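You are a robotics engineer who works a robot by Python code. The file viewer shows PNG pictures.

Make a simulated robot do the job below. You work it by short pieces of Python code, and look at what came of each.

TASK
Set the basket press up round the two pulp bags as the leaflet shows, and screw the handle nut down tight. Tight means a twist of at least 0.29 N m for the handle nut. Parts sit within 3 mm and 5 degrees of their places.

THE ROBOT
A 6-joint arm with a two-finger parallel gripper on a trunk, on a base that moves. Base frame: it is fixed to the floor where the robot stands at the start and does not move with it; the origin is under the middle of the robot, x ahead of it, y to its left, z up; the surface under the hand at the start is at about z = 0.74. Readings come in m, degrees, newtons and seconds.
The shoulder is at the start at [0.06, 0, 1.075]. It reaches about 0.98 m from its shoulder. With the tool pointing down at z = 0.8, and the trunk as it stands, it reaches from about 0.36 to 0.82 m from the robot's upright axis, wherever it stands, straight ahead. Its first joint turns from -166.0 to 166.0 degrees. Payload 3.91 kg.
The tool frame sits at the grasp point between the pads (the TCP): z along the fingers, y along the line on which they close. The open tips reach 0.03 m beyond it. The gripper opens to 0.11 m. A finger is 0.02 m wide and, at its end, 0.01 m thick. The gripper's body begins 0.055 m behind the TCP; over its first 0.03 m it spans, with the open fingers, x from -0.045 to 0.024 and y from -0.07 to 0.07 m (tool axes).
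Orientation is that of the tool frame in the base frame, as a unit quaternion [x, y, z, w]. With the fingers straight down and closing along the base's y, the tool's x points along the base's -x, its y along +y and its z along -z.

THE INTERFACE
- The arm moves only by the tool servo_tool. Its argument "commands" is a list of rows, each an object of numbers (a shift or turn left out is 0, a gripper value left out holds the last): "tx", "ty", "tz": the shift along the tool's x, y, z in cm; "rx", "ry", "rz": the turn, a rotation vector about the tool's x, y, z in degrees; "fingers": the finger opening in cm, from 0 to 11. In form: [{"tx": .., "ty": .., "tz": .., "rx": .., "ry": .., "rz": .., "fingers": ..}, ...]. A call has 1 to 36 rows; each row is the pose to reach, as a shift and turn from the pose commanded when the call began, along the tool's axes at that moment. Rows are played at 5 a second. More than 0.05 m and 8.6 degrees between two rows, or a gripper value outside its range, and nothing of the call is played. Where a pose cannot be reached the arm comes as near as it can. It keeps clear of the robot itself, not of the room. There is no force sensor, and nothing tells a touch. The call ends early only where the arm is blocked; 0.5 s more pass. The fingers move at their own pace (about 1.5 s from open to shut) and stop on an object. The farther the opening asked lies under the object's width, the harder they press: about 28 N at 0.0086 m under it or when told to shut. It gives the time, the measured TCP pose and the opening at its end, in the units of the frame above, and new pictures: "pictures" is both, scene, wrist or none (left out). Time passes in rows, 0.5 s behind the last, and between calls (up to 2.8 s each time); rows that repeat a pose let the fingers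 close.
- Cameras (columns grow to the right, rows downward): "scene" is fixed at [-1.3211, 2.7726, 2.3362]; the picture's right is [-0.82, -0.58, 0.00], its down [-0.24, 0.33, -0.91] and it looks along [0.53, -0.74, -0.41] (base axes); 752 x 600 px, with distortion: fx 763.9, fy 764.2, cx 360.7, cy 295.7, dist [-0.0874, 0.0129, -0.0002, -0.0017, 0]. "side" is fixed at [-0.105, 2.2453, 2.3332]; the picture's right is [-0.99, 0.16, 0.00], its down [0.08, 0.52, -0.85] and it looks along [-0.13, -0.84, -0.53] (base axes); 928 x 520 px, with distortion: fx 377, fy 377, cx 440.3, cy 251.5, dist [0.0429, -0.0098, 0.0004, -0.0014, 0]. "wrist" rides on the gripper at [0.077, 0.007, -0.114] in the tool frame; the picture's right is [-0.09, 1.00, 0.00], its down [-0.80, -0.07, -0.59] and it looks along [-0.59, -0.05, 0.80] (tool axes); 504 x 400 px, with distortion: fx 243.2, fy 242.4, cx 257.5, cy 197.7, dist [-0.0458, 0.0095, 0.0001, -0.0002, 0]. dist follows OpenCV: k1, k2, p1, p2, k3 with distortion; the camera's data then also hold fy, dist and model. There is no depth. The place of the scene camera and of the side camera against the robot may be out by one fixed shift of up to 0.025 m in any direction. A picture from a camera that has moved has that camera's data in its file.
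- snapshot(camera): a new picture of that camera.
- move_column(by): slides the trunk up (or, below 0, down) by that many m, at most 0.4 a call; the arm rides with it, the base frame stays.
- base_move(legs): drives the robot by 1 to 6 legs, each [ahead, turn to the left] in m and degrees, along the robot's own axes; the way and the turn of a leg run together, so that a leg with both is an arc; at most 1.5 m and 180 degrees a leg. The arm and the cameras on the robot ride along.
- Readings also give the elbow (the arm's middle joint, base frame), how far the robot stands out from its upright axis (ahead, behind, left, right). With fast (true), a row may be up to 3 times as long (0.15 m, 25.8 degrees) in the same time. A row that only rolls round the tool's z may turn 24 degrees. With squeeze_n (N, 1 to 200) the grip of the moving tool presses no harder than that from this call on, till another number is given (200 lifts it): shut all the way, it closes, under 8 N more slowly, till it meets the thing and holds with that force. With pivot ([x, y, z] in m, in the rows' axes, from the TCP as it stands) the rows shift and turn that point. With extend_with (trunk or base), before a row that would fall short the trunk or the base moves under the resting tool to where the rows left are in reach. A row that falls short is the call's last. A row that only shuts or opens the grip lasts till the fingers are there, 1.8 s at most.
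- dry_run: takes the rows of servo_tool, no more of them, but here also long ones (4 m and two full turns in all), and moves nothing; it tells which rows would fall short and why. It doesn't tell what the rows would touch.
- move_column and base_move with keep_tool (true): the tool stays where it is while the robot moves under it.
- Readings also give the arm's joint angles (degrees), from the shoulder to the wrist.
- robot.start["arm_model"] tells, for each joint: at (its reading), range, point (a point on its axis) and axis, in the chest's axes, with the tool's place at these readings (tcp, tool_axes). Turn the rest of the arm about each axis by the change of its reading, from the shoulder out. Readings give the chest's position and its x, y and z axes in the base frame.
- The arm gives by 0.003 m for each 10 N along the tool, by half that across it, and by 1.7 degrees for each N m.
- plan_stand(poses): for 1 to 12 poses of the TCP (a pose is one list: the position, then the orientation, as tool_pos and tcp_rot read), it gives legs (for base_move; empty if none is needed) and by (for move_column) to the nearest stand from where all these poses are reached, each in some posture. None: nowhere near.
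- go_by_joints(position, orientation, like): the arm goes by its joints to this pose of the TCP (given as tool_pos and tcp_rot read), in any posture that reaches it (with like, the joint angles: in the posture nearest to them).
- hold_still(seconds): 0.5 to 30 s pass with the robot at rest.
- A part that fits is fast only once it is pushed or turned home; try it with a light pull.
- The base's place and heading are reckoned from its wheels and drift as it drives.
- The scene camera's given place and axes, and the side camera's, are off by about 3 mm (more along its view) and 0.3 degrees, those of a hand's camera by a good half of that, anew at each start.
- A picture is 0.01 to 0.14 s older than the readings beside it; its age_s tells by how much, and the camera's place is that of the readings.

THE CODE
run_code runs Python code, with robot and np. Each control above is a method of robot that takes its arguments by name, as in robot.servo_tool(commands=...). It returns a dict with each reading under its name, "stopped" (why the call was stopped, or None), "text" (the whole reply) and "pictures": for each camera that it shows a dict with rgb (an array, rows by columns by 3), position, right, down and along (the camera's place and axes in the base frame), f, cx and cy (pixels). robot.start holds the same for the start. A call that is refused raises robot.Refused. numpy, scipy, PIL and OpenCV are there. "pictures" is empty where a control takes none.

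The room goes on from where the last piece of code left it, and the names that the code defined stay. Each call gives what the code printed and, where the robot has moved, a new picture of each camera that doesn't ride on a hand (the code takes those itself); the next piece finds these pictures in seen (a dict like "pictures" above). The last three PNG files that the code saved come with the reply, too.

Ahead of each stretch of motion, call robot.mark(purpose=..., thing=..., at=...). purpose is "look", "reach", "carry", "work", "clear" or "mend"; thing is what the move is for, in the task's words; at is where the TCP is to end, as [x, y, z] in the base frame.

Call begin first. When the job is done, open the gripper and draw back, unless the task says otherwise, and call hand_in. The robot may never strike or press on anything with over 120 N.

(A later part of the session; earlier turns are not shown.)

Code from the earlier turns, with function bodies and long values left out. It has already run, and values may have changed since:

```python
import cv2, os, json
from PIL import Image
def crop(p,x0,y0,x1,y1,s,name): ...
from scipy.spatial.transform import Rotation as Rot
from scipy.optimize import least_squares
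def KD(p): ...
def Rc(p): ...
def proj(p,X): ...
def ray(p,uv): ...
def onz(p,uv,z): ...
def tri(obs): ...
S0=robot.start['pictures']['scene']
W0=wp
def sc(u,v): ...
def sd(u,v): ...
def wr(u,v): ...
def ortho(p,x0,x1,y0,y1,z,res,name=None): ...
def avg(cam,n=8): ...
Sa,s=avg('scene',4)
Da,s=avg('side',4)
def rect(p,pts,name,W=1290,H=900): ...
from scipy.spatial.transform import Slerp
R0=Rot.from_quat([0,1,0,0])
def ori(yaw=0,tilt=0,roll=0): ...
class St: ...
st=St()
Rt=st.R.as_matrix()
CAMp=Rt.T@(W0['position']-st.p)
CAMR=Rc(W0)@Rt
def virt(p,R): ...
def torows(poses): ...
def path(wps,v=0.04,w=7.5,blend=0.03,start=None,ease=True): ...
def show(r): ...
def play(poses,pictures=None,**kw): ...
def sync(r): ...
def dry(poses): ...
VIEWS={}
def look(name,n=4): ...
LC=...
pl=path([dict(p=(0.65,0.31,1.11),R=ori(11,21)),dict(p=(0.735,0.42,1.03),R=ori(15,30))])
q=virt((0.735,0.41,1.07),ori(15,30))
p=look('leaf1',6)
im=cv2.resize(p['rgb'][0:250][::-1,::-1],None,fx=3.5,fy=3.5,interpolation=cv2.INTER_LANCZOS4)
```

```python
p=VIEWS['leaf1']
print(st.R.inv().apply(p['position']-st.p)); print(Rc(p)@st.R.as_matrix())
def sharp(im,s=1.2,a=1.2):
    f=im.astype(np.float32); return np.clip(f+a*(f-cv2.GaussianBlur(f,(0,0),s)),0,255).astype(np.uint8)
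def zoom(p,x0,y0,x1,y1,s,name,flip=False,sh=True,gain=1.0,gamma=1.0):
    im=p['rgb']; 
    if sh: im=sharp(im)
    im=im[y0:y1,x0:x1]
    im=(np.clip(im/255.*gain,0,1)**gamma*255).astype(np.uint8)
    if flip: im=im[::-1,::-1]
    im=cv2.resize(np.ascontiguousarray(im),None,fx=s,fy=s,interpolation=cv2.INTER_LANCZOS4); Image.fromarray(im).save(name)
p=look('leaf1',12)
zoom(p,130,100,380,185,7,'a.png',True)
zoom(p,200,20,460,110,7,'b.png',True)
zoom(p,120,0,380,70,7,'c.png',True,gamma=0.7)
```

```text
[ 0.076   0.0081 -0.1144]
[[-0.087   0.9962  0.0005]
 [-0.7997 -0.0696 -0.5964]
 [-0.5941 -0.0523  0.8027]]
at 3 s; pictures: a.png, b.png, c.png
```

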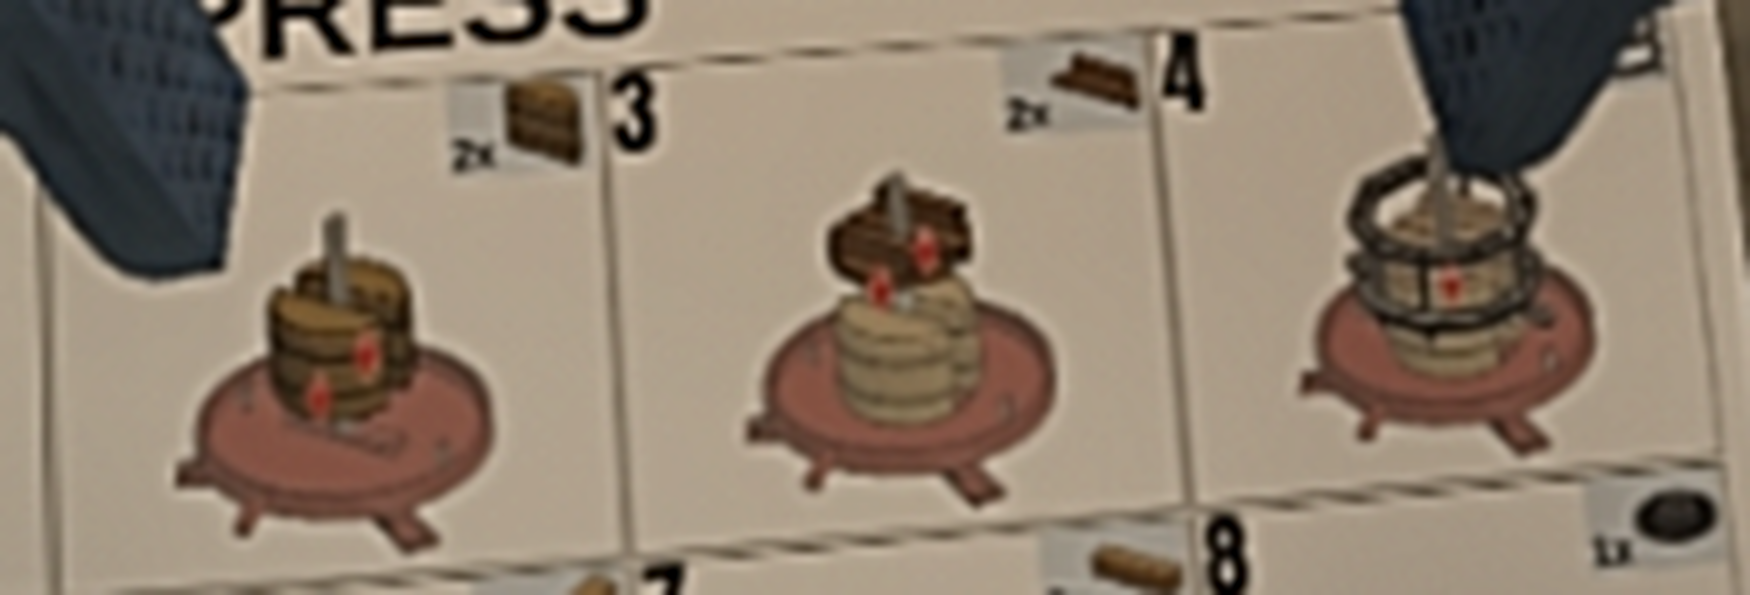

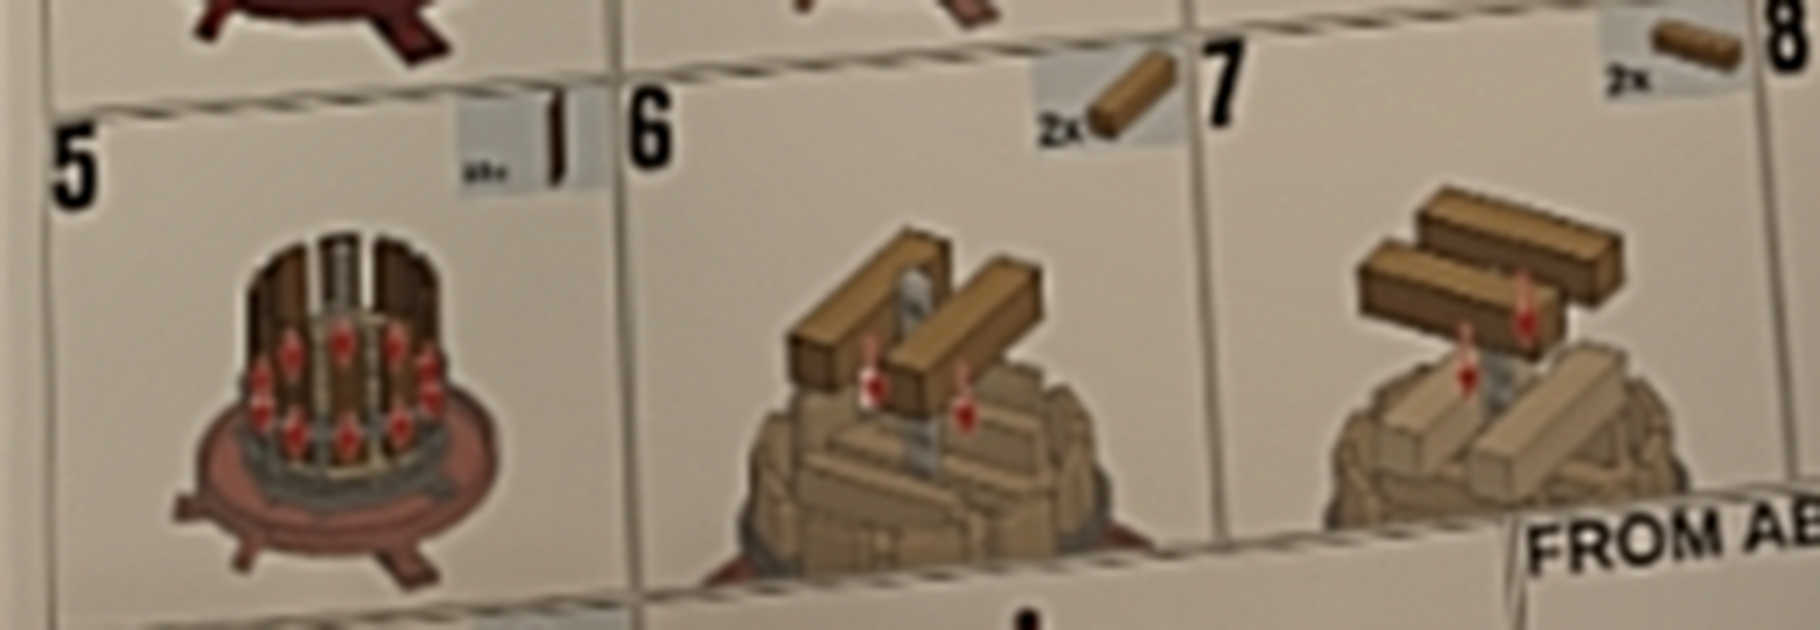

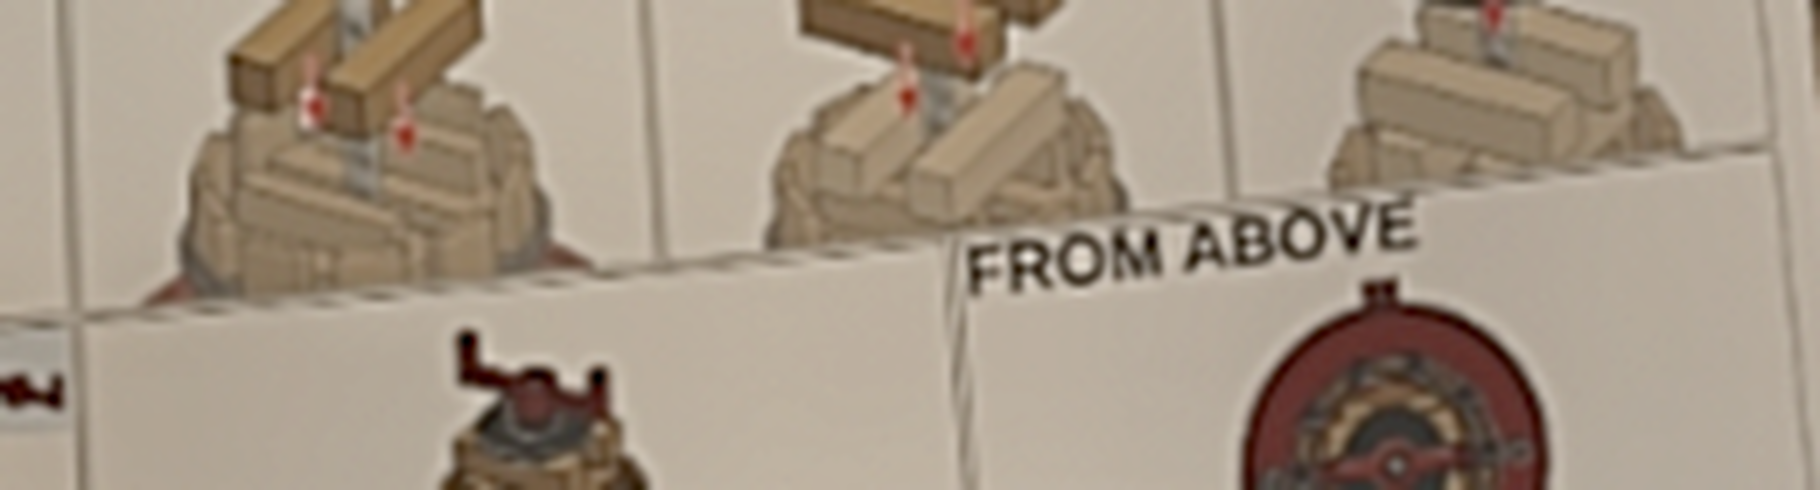

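```python
CAMp=np.array([0.076,0.0081,-0.1144])
LC=LC+[-0.002,0.021,0]
print(proj(VIEWS['leaf1'],LC))
n=np.cross(LC[1]-LC[3],LC[0]-LC[2]); n/=np.linalg.norm(n); c=LC.mean(0); print(n,c)
if n[2]<0:n=-n
def onleaf(a,b): return (LC[0]*(1-a)+LC[1]*a)*(1-b)+(LC[3]*(1-a)+LC[2]*a)*b
pts=[onleaf(.38,.49),onleaf(.62,.49),onleaf(.86,.5),onleaf(.44,.94),onleaf(.8,.94),onleaf(.14,.9)]
for p,t in [((0.805,0.42,0.925),20),((0.812,0.42,0.935),20),((0.812,0.42,0.925),16),((0.812,0.42,0.92),14)]:
    R=ori(15,t); q=virt(p,R)
    H=np.array([[-.01,y,.03] for y in(-.065,.065)]+[[-.045,y,-.055] for y in(-.07,.07)]+[[-.06,y,-.12] for y in(-.07,.07)])
    print(p,t,q['position'],(q['position']-c)@n,((R.apply(H)+p-c)@n).round(3),proj(q,pts).round(0).tolist())
```

```text
[[457.7088 190.156 ]
 [132.3556 207.9617]
 [105.8896 -24.2403]
 [447.3347 -58.416 ]]
[-0.8398 -0.2283  0.4925] [0.8239 0.4679 0.874 ]
(0.805, 0.42, 0.925) 20 [0.6961 0.3992 1.0065] 0.18831034442421268 [0.023 0.022 0.065 0.064 0.105 0.104] [[378.0, 152.0], [244.0, 161.0], [119.0, 166.0], [326.0, -6.0], [146.0, 12.0], [483.0, -4.0]]
(0.812, 0.42, 0.935) 20 [0.7031 0.3992 1.0165] 0.1873568507500216 [0.022 0.022 0.064 0.063 0.104 0.103] [[379.0, 136.0], [245.0, 145.0], [120.0, 151.0], [326.0, -20.0], [147.0, -1.0], [484.0, -18.0]]
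(0.812, 0.42, 0.925) 16 [0.7089 0.4008 1.014 ] 0.18094920303243675 [0.018 0.017 0.054 0.054 0.09  0.089] [[382.0, 150.0], [246.0, 159.0], [118.0, 165.0], [326.0, 0.0], [151.0, 18.0], [481.0, 1.0]]
(0.812, 0.42, 0.92) 14 [0.7119 0.4016 1.0126] 0.1774984043746362 [0.016 0.016 0.049 0.049 0.083 0.083] [[384.0, 157.0], [246.0, 166.0], [117.0, 172.0], [326.0, 9.0], [152.0, 26.0], [480.0, 10.0]]
at 3 s; pictures: none, as the robot has not moved
```

```python
robot.mark(purpose='look',thing='leaflet',at=[0.802,0.42,0.922])
play(path([dict(p=(0.802,0.42,0.922),R=ori(15,15))],v=0.035))
p=look('leaf2',12)
zoom(p,0,0,504,250,3.5,'a.png',True)
```

```text
t 4.7 pos [0.7822, 0.4174, 0.9579] err mm [-19.8  -2.6  35.9] deg [ 0.74 -3.83 -0.01] open 0.1099 j [-31.3, 77.6, 0.0, 13.6, -5.7, 70.6, 17.3] stopped None
at 5 s; pictures: scene, side, a.png
```

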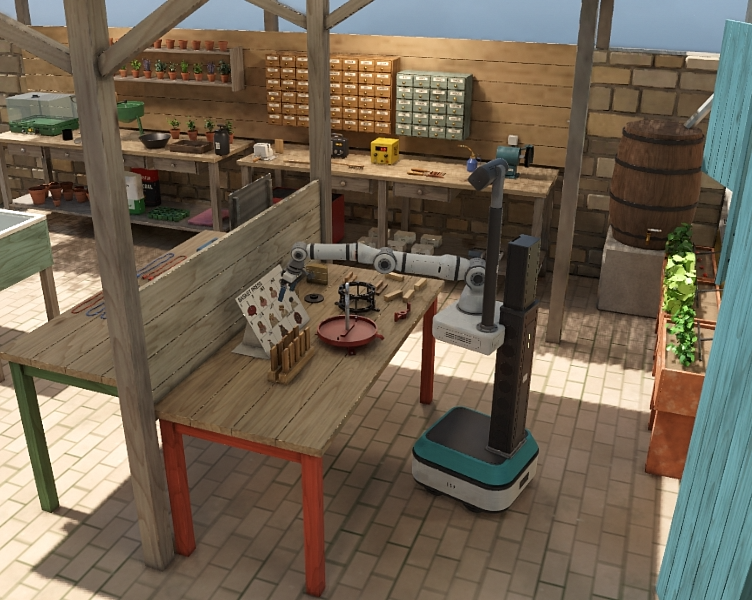

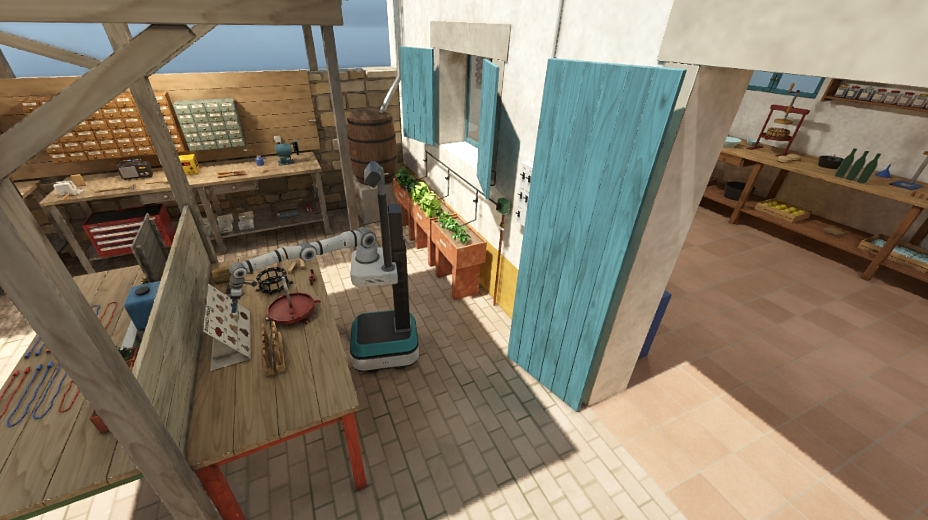

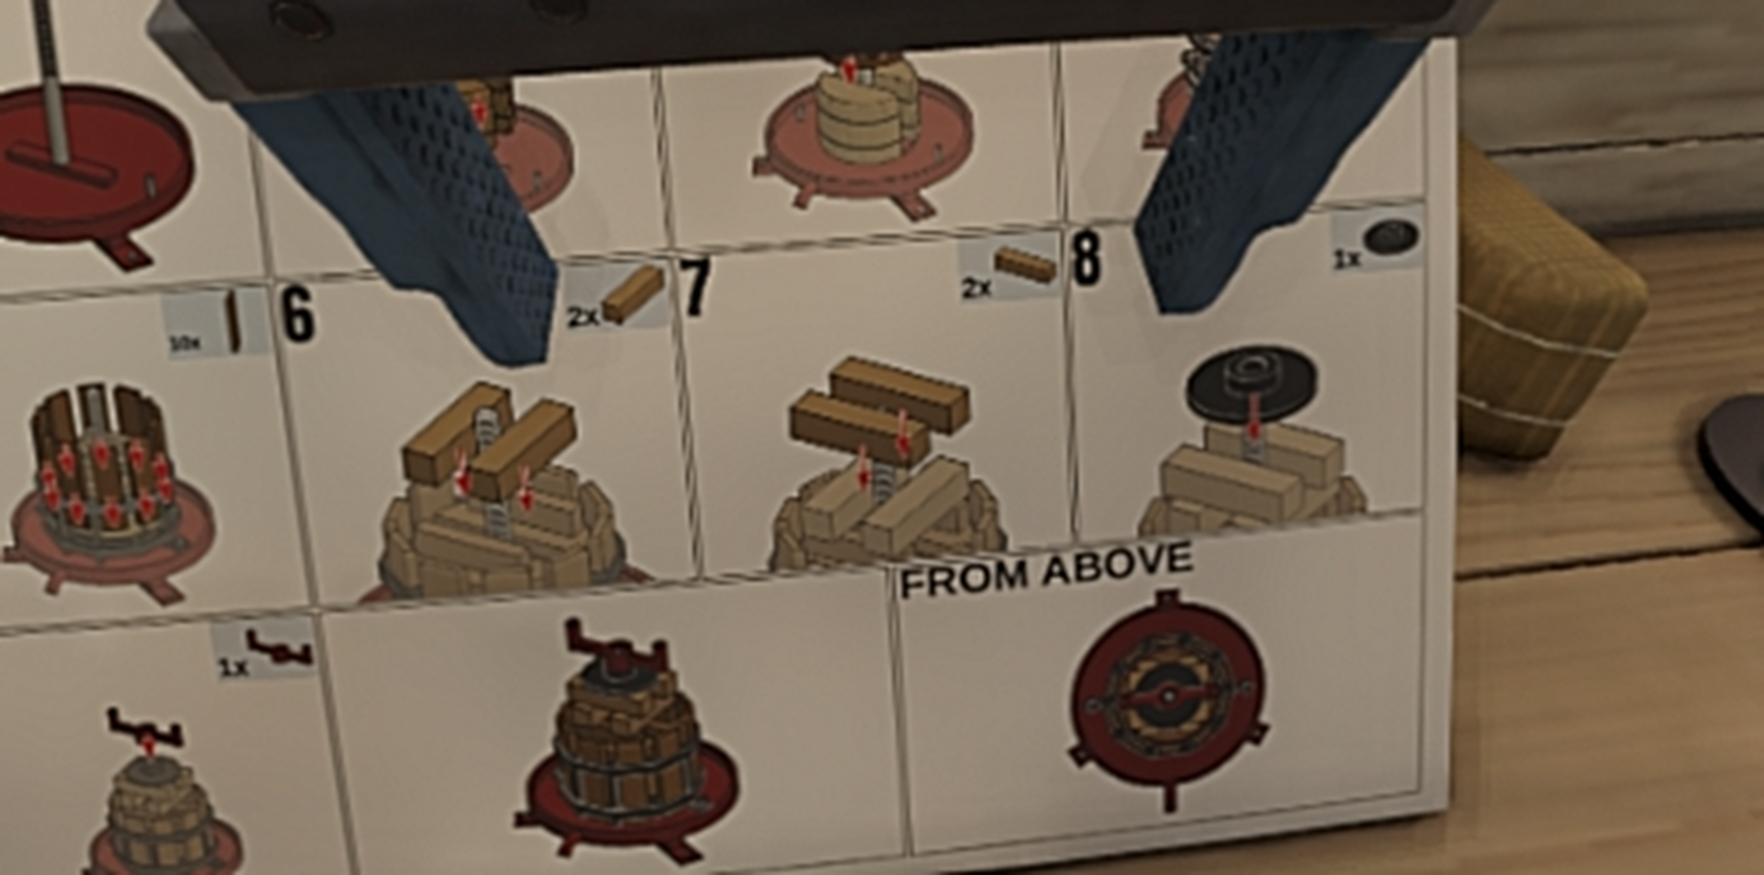

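```python
print(st.last['text'])
p=look('leaf2',16)
zoom(p,310,70,405,150,12,'a.png',True)
zoom(p,105,85,290,160,9,'b.png',True)
zoom(p,130,0,370,90,8,'c.png',True,gamma=0.7)
```

```text
time_s: 4.7
tool_pos: [0.7822, 0.4174, 0.9579]
tcp_rot: [-0.129, 0.978, 0.019, 0.163]
opening: 0.1099
joint angles: [-31.3, 77.6, 0.0, 13.6, -5.7, 70.6, 17.3]
elbow: [0.4004, 0.206, 1.125]
out of reach, approached as far as the arm can: row 5 (row 5: the arm is stretched; short by 0.026 m and 2.0 degrees)
joints allow a turn about the tool's z of: [150.0, -190.0]
trunk travel left (down, up): [-0.5, 0.11]
robot x, y, heading: [0.0032, -0.0028, -0.2]
stands out: [0.817, 0.26, 0.487, 0.263]
chest position: [0.0005, -0.0001, 1.0744]
chest axes: [[1.0, 0.0, -0.0003], [0.0, 1.0, 0.0], [0.0003, 0.0, 1.0]]
at 5 s; pictures: a.png, b.png, c.png
```

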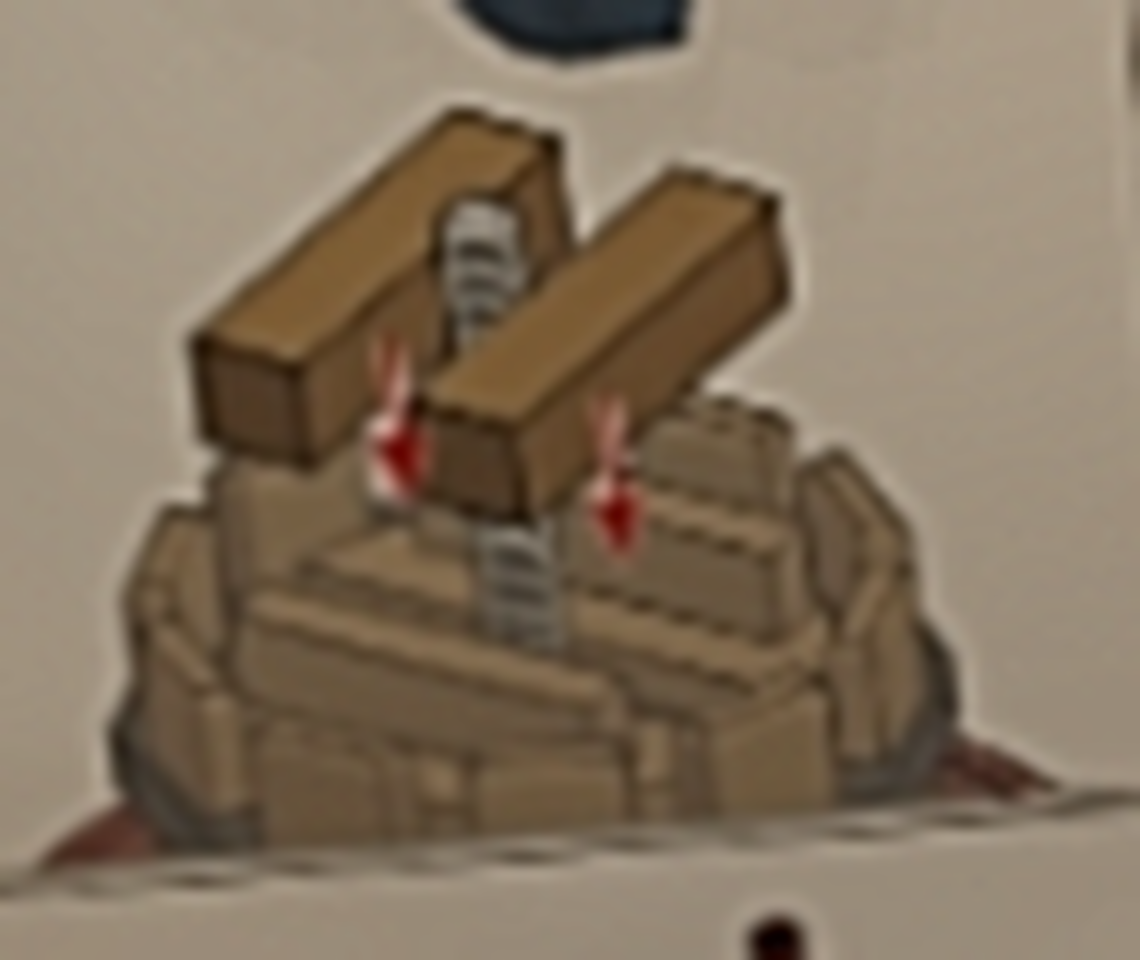

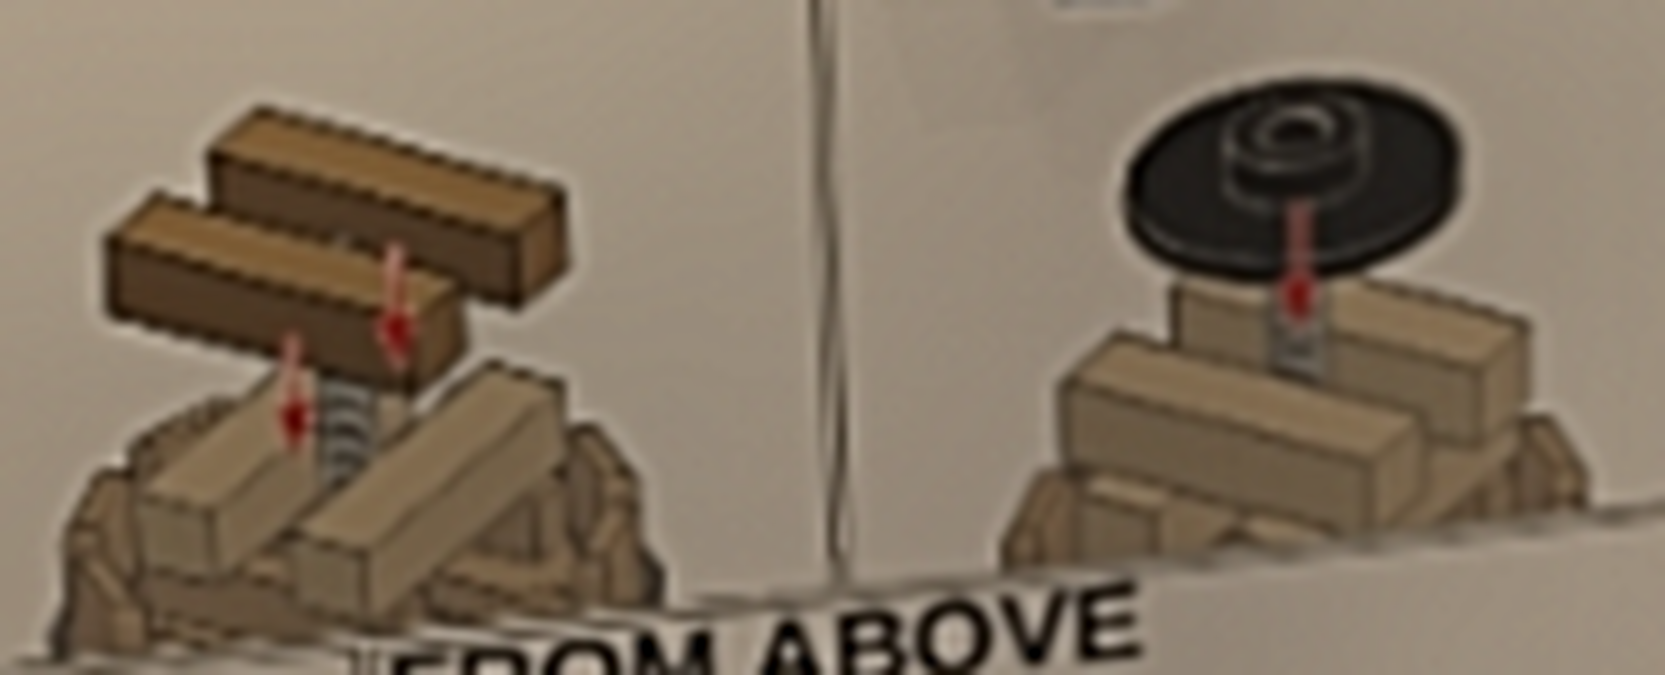

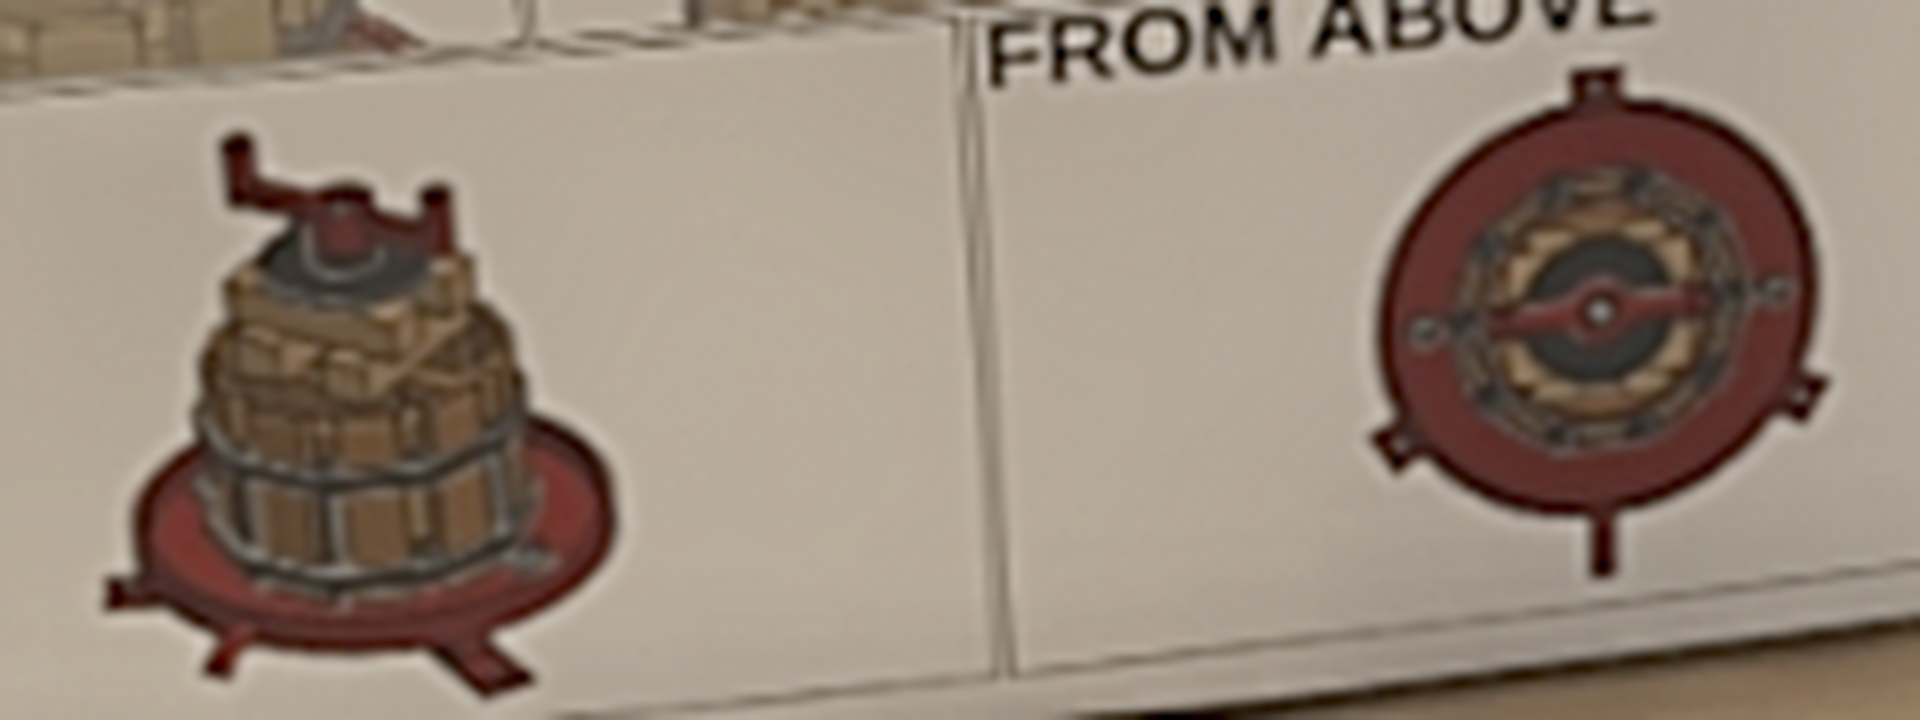

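```python
def fl(u,v,s=3.5,x1=504,y1=250): return (x1-(u+.5)/s-.5+0.0, y1-(v+.5)/s-.5)
L1,L2=VIEWS['leaf1'],VIEWS['leaf2']
pairs={'g56top':((464,529),(271,279)),'g67top':((749,507),(673,253)),'g78top':((1029,482),(1066,226)),'g8r':((1296,458),(1424,201)),
 'g56b':((473,790),(316,610)),'g67b':((765,761),(700,579)),'g78b':((1052,731),(1077,541)),'g8rb':((1319,703),(1419,511))}
G={}
for k,(a,b) in pairs.items():
    G[k],e=tri([(L1,fl(*a)),(L2,fl(*b))]); print(k,G[k],e)
A=np.array(list(G.values())); c=A.mean(0); u,s,vt=np.linalg.svd(A-c); n=vt[2]*np.sign(vt[2][2]); print(c,n,s)
ex=np.cross([0,0,1],n); ex/=np.linalg.norm(ex); ey=np.cross(n,ex); print(ex,ey,np.degrees(np.arctan2(-n[1],-n[0])))
def planeview(p,o,ex,ey,a0,a1,b0,b1,res,name=None,sh=True,gamma=1):
    A,B=np.meshgrid(np.arange(a0,a1,res),np.arange(b1,b0,-res))
    P=o+A[...,None]*ex+B[...,None]*ey
    uv=proj(p,P.reshape(-1,3)).reshape(A.shape+(2,)).astype(np.float32)
    im=cv2.remap(sharp(p['rgb']) if sh else p['rgb'],uv[...,0],uv[...,1],cv2.INTER_LANCZOS4)
    im=((im/255.)**gamma*255).astype(np.uint8)
    if name: Image.fromarray(im).save(name)
    return im
LEAF=(c,ex,ey)
planeview(L2,c,ex,ey,-0.15,0.15,-0.045,0.025,0.00015,'a.png')
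planeview(L2,c,ex,ey,0.03,0.13,-0.13,-0.04,0.0001,'b.png',gamma=.6)
print('bag top',tri([(L1,fl(1508,515)),(L2,fl(1645,298))]),'bottom',tri([(L1,fl(1462,652)),(L2,fl(1548,457))]))
print(onz(L1,[fl(1462,652),fl(1345,625),fl(1600,630)],0.74),onz(L2,[fl(1548,457),fl(1447,812),fl(1700,440)],0.74))
crop(S0,400,230,560,520,4,'c.png')
```

```text
g56top [0.8025 0.573  0.9077] [array([ 0.3, -0.5]), array([-0.4,  0.7])]
g67top [0.8348 0.4793 0.9012] [array([ 0.3, -0.3]), array([-0.4,  0.4])]
g78top [0.8642 0.3787 0.8989] [array([-0.4, -0.3]), array([0.5, 0.3])]
g8r [0.889  0.2788 0.8996] [array([-0.1, -0.2]), array([0.2, 0.2])]
g56b [0.7597 0.5617 0.832 ] [array([ 0. , -0.5]), array([-0. ,  0.6])]
g67b [0.78   0.462  0.8436] [array([-0.2, -0.6]), array([0.3, 0.7])]
g78b [0.8182 0.3673 0.8241] [array([ 0. , -0.4]), array([-0.1,  0.5])]
g8rb [0.8433 0.2694 0.8229] [array([-0.1, -0.6]), array([0.1, 0.7])]
[0.824  0.4213 0.8663] [-0.7886 -0.2542  0.56  ] [0.3226 0.1223 0.0148]
[ 0.3068 -0.9518  0.    ] [0.5329 0.1718 0.8285] 17.867233559530508
bag top (array([0.9412, 0.1633, 0.8312]), [array([-0.4, -0.7]), array([0.4, 0.8])]) bottom (array([0.9314, 0.1682, 0.7525]), [array([-0.2, -0.7]), array([0.2, 0.7])])
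[[0.9432 0.1608 0.74  ]
 [0.9524 0.2129 0.74  ]
 [0.965  0.087  0.74  ]] [[0.9412 0.1586 0.74  ]
 [0.7973 0.2476 0.74  ]
 [0.9597 0.0893 0.74  ]]
at 5 s; pictures: a.png, b.png, c.png
```

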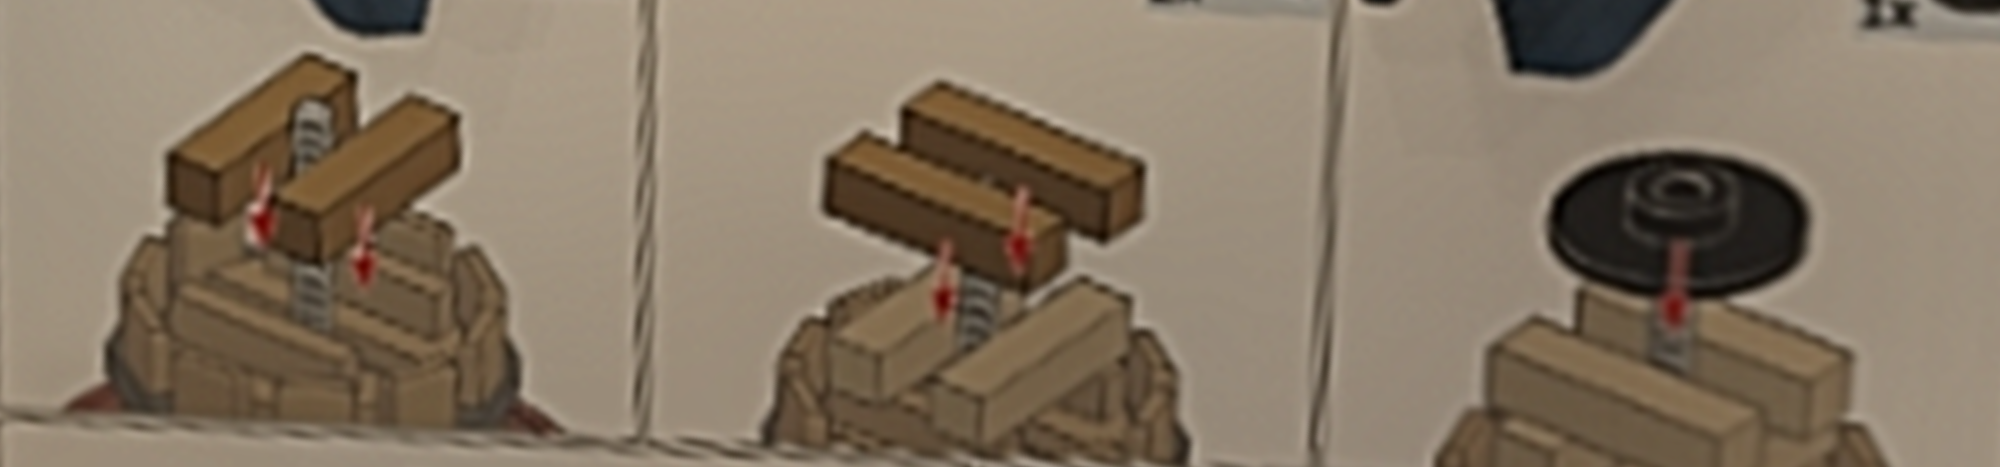

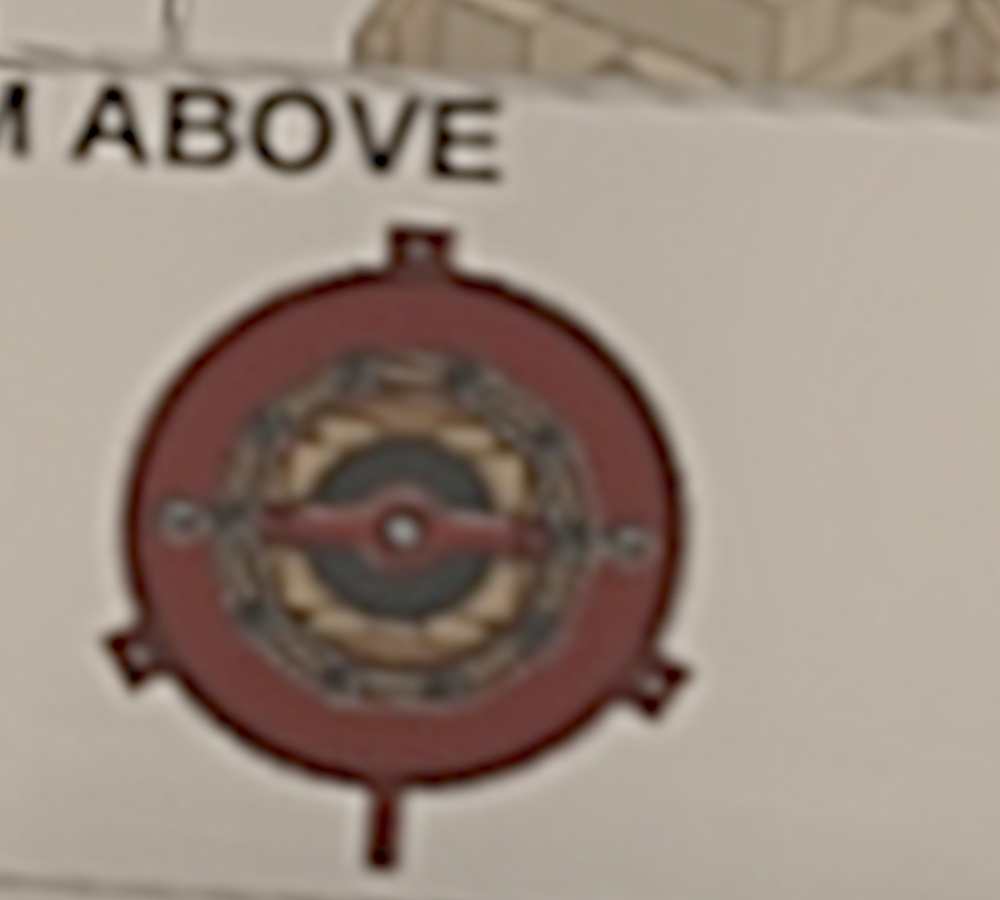

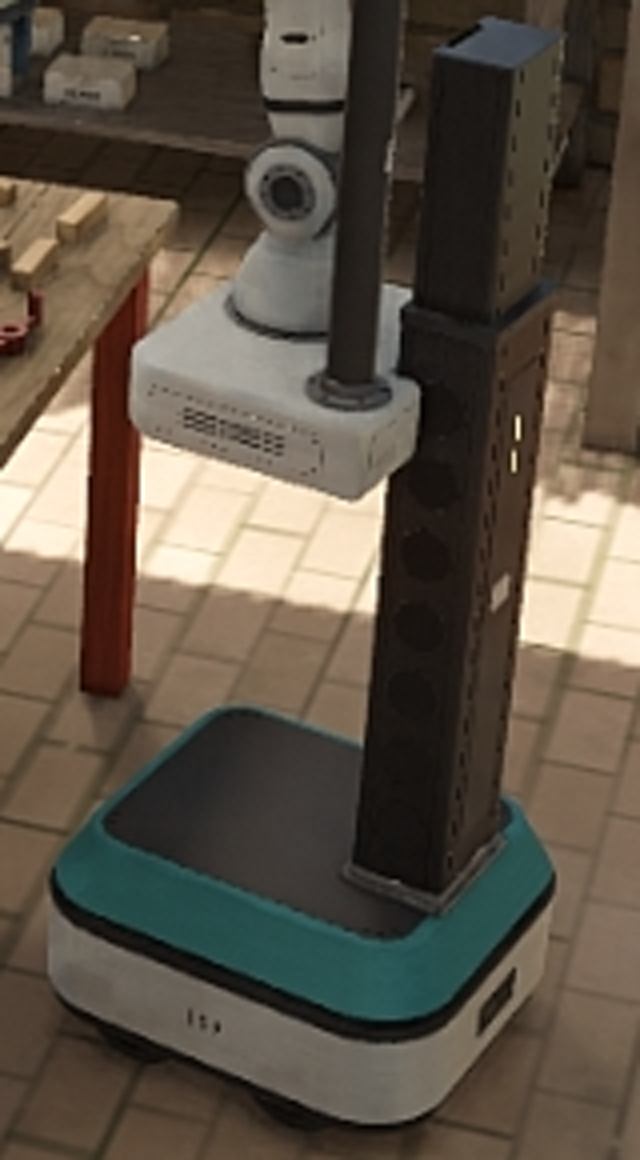

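```python
AM=robot.start['arm_model']
def fk(q):
    T=np.eye(4)
    for i in range(7):
        if i==2: continue
        a=np.array(AM['axis'][i]); a=a/np.linalg.norm(a); pt=np.array(AM['point'][i])
        Rm=Rot.from_rotvec(a*np.radians(q[i]-AM['at'][i])).as_matrix()
        M=np.eye(4); M[:3,:3]=Rm; M[:3,3]=pt-Rm@pt; T=T@M
    return T[:3,:3]@np.array(AM['tcp'])+T[:3,3], Rot.from_matrix(T[:3,:3]@np.array(AM['tool_axes']).T)
IDX=[0,1,3,4,5,6]; RG=np.array(AM['range'])
def chest(r=None):
    r=r or st.last; return np.array(r['chest position']),Rot.from_matrix(np.array(r['chest axes']).T)
def ik(p,R,q0=None,ch=None):
    cp,cR=ch or chest(); pl=cR.inv().apply(np.array(p)-cp); Rl=cR.inv()*R
    q=np.array(q0 if q0 is not None else st.last['joint angles'],float)
    def f(x):
        qq=q.copy(); qq[IDX]=x; a,b=fk(qq); return np.r_[(a-pl)*10,(b*Rl.inv()).as_rotvec()]
    s=least_squares(f,q[IDX],x_scale=50); q[IDX]=s.x
    m=min(np.min(q[IDX]-RG[IDX,0]),np.min(RG[IDX,1]-q[IDX]))
    return q,np.linalg.norm(s.fun[:3])/10,m
def campose(p):
    M=Rc(p).T@CAMR   # tool axes in base
    R=Rot.from_matrix(M); return p['position']-R.apply(CAMp),R
CAMR=Rc(L1)@ori(15,30).as_matrix()
for k in ['w0','leaf1','leaf2']:
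    p=VIEWS[k]; print(k,campose(p)[0],p['tcp'],(campose(p)[1]*p['R'].inv()).as_rotvec(degrees=True))
a,b=fk(st.last['joint angles']); print(a+chest()[0])
st.p,st.R=campose(L2)
for p,R in [((0.28,-0.04,0.79),ori(15)),((0.30,-0.04,0.79),ori(15)),((0.33,-0.04,0.79),ori(15)),((0.28,-0.04,0.70),ori(15)),((0.28,-0.04,0.79),ori(105)),((0.28,0.2,0.92),ori(105)),((0.80,0.0,0.78),ori(15)),((0.85,-0.15,0.83),ori(20,30))]:
    print(p,ik(p,R,AM['at']))
    dry([(np.array([0.5,0.1,1.0]),ori(15),11),(np.array(p),R,11)])
crop(seen['scene'],260,230,340,310,10,'a.png');crop(seen['side'],210,245,290,325,10,'b.png');crop(S0,370,180,440,270,10,'c.png')
```

```text
w0 [0.451  0.0296 1.1245] [0.452  0.029  1.1259] [-0.0043 -0.0168 -0.0499]
leaf1 [0.735 0.41  1.07 ] [0.7347 0.4103 1.0686] [-0.005   0.0633 -0.1156]
leaf2 [0.7816 0.4171 0.958 ] [0.7822 0.4174 0.9579] [0.2009 0.1433 0.0425]
[0.7827 0.4165 0.9598]
(0.28, -0.04, 0.79) (array([ 10.2828,  38.8075,   0.    , 155.824 ,  -0.0064, -14.6385, -25.2766]), np.float64(2.2370192883923193e-10), np.float64(-8.823993573125676))
would fall short: row 2 (row 2: joint 3 at its end (1 is at the shoulder); short by 0.109 m and 0.0 degrees; the last pose is in reach with the trunk moved by -0.3 m; with extend_with the robot looks for a place from which the rows are in reach)
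(0.3, -0.04, 0.79) (array([  9.4405,  38.2317,   0.    , 152.8891,  -0.0076, -11.1278, -24.433 ]), np.float64(1.712375058312158e-14), np.float64(-5.889120741624993))
would fall short: row 2 (row 2: joint 3 at its end (1 is at the shoulder); short by 0.081 m and 0.0 degrees; the last pose is in reach with the trunk moved by 0.1 m; with extend_with the robot looks for a place from which the rows are in reach)
(0.33, -0.04, 0.79) (array([  8.4057,  37.9039,   0.    , 148.3866,  -0.0114,  -6.2976, -23.3943]), np.float64(2.7814226455358916e-11), np.float64(-1.386625813677142))
would fall short: row 2 (row 2: joint 3 at its end (1 is at the shoulder); short by 0.019 m and 0.0 degrees; the last pose is in reach with the trunk moved by 0.05 m; with extend_with the robot looks for a place from which the rows are in reach)
(0.28, -0.04, 0.7) (array([ 10.2821,  58.6485,   0.    , 148.9636,  -0.0035, -27.6191, -25.279 ]), np.float64(2.2288918432280994e-12), np.float64(-1.9636236266219385))
would fall short: row 2 (row 2: joint 3 at its end (1 is at the shoulder); short by 0.096 m and 0.0 degrees; the last pose is in reach with the trunk moved by 0.05 m; with extend_with the robot looks for a place from which the rows are in reach)
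(0.28, -0.04, 0.79) (array([  10.2828,   38.8075,    0.    ,  155.824 ,   -0.0064,  -14.6385, -115.2766]), np.float64(4.872490148024457e-11), np.float64(-8.823993572135294))
would fall short: row 2 (row 2: joint 3 at its end (1 is at the shoulder); short by 0.11 m and 30.0 degrees; the last pose is in reach with the trunk moved by -0.3 m; with extend_with the robot looks for a place from which the rows are in reach)
(0.28, 0.2, 0.92) (array([-42.3505,  13.0196,   0.    , 145.585 ,  -0.0223,  21.3912, -62.6288]), np.float64(4.769745032538975e-09), np.float64(1.414993910284494))
every row is in reach
(0.8, 0.0, 0.78) (array([ -0.0144,  76.4497,   0.    ,  42.5537,  -0.0005,  60.9895, -14.9854]), np.float64(5.152664061372738e-10), np.float64(40.55370303804237))
every row is in reach
(0.85, -0.15, 0.83) (array([ 14.9314,  69.4347,   0.    ,  53.94  ,  29.9218,  35.04  , -56.3984]), np.float64(6.087272963323595e-16), np.float64(48.56531966419374))
every row is in reach
at 5 s; pictures: scene, side, a.png, b.png, c.png
```

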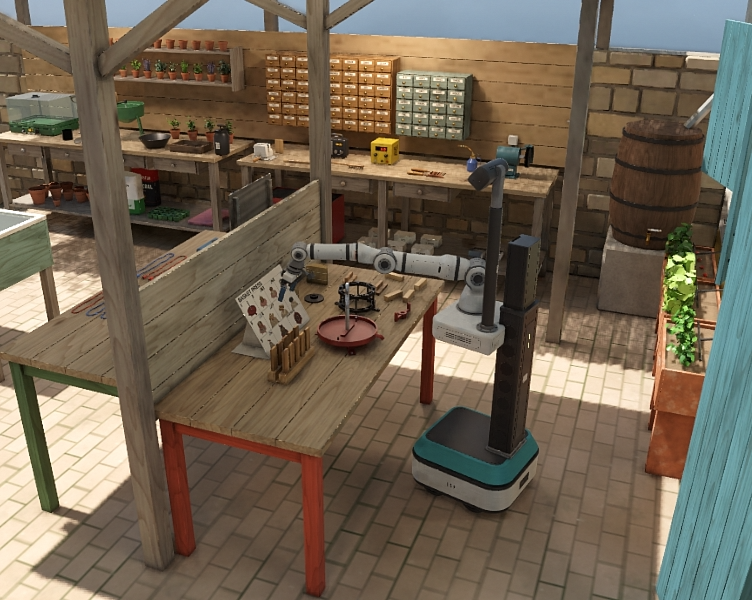

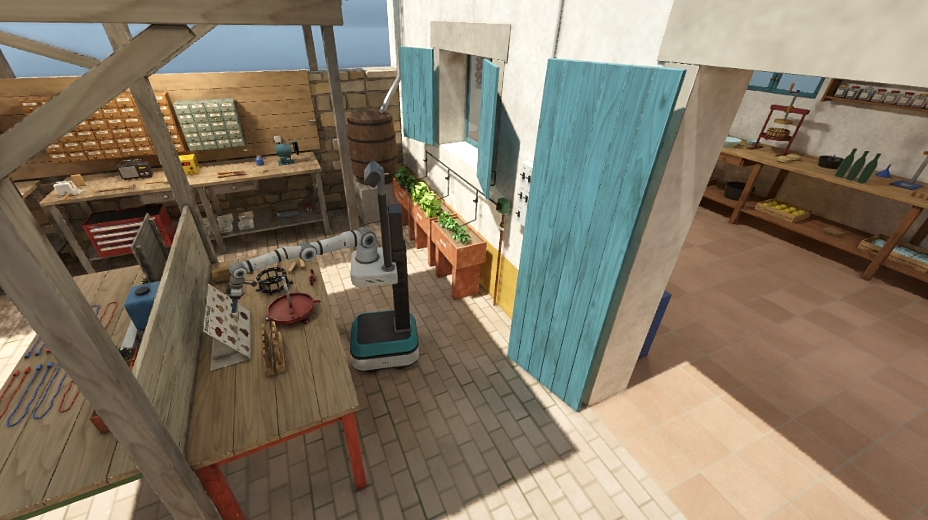

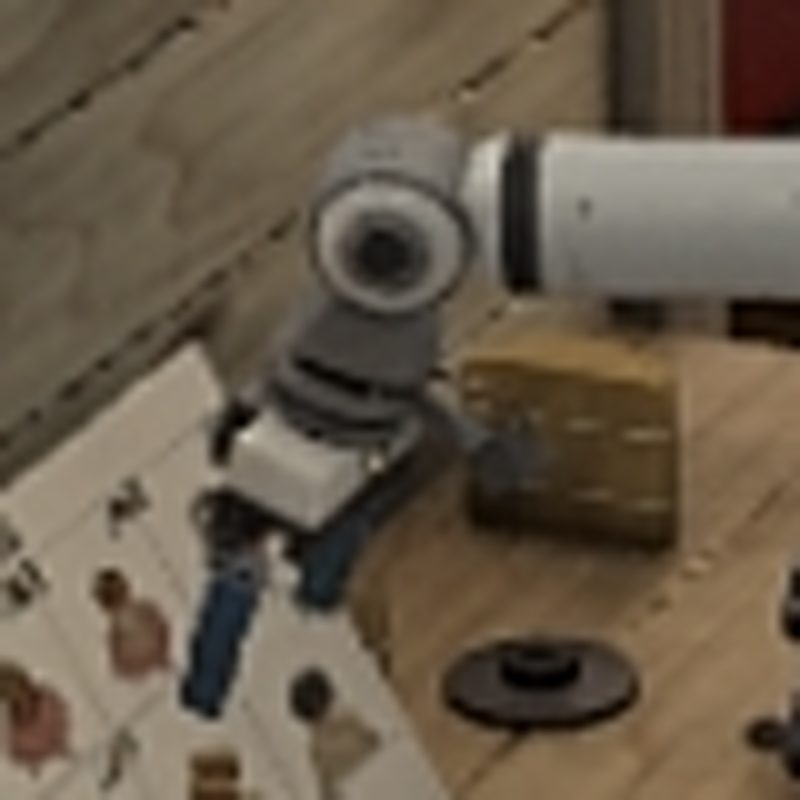

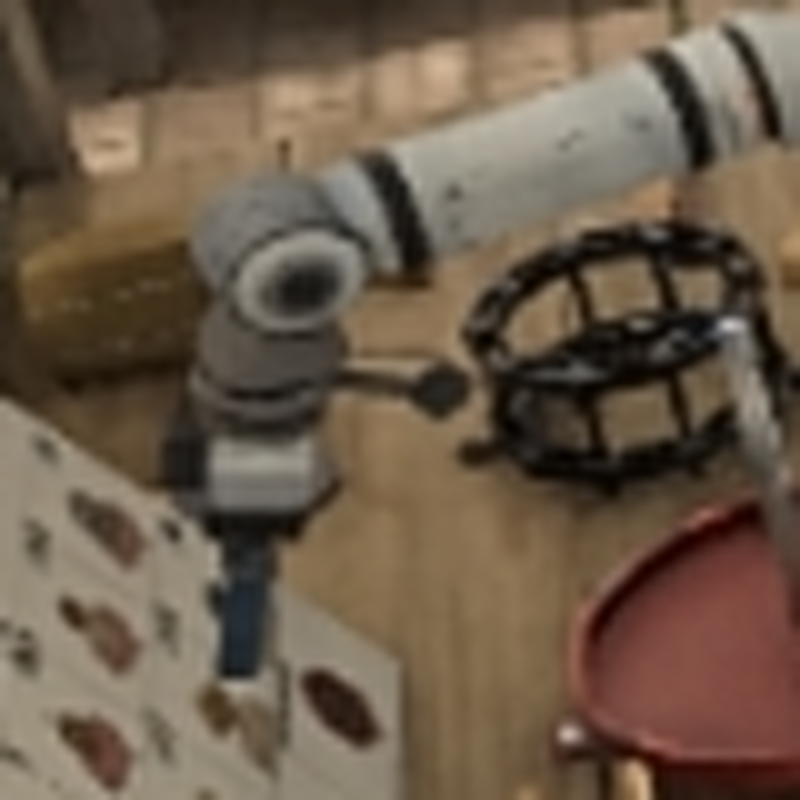

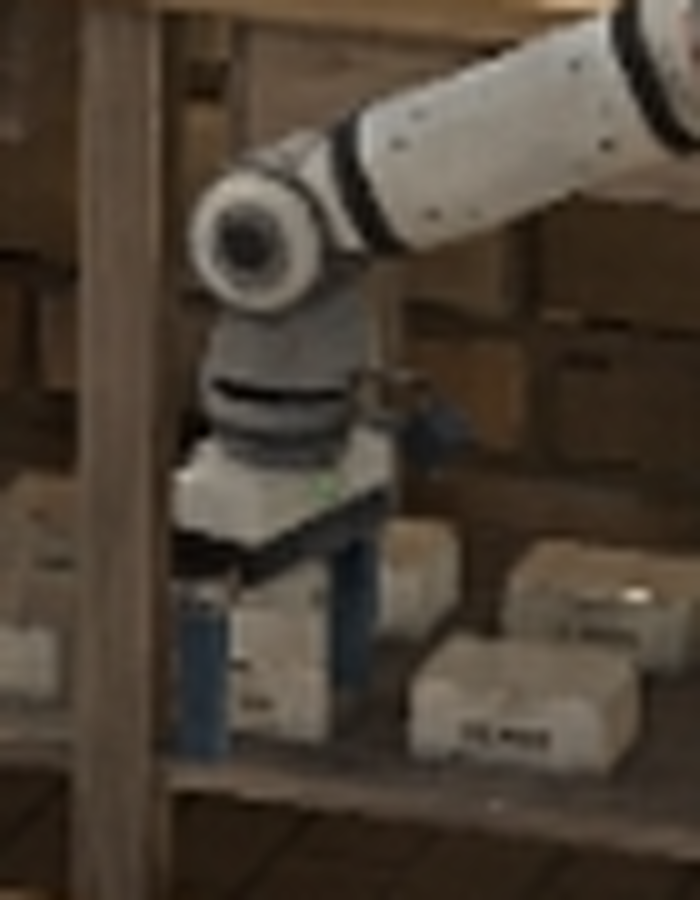

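```python
def check(poses,verbose=False):
    q=np.array(st.last['joint angles'],float); worst=999; jm=0
    for p,R,f in poses:
        q2,e,m=ik(p,R,q); jm=max(jm,np.abs(q2-q).max()); q=q2; worst=min(worst,m)
        if verbose: print(np.round(p,3),q.round(0),round(e,4))
        if e>1e-3: print('UNREACHABLE',p)
    print('rows',len(poses),'margin',round(worst,1),'max joint step',round(jm,1),'end',q.round(0))
    return worst
def go(wps,pictures=None,v=0.04,w=7.5,**kw):
    pl=path(wps,v=v,w=w); m=check(pl); r=robot.dry_run(commands=torows([pl[i] for i in np.unique(np.linspace(0,len(pl)-1,min(36,len(pl))).round().astype(int))]))
    if 'every row is in reach' not in r['text']: raise RuntimeError(r['text'])
    r=play(pl,pictures,**kw)
    if 'out of reach' in r['text']: print(r['text'])
    return r
robot.mark(purpose='reach',thing='pulp bag',at=[0.50,0.28,1.09])
go([dict(p=(0.71,0.385,1.07),R=ori(15,12)),dict(p=(0.62,0.335,1.095),R=ori(15,6)),dict(p=(0.50,0.28,1.09),R=ori(15,0))])
p=look('pan0'); print(campose(p)[0],st.p)
r=robot.base_move(legs=[[0.15,0]],keep_tool=True); print(r['text']); st.last=r
p=look('pan1',8); print(campose(p)[0],(campose(p)[1]*ori(15).inv()).as_rotvec(degrees=True))
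zoom(p,0,0,504,250,3.5,'a.png',True)
```

```text
rows 11 margin 23.5 max joint step 11.9 end [-33.  21.   0.  97.  -0.  62.  18.]
t 7.3 pos [0.5025, 0.2788, 1.0914] err mm [ 2.5 -1.2  1.4] deg [ 0.19 -0.55  0.06] open 0.1099 j [-32.2, 20.7, 0.0, 97.2, -0.2, 61.6, 17.3] stopped None
[0.5019 0.2779 1.0916] [0.5  0.28 1.09]
time_s: 10.9
tool_pos: [0.5017, 0.2795, 1.0913]
tcp_rot: [-0.131, 0.991, 0.001, 0.003]
opening: 0.1099
joint angles: [-43.7, 5.3, 0.0, 118.3, -0.3, 56.0, 28.9]
elbow: [0.2634, 0.0547, 1.4712]
trunk travel left (down, up): [-0.5, 0.11]
robot x, y, heading: [0.1473, 0.002, -0.2]
stands out: [0.41, 0.26, 0.35, 0.263]
chest position: [0.1502, 0.0001, 1.075]
chest axes: [[1.0, 0.0012, 0.0001], [-0.0012, 1.0, 0.0], [-0.0001, 0.0, 1.0]]
[0.5016 0.279  1.0913] [ 0.0734 -0.1919 -0.023 ]
at 11 s; pictures: scene, side, a.png
```

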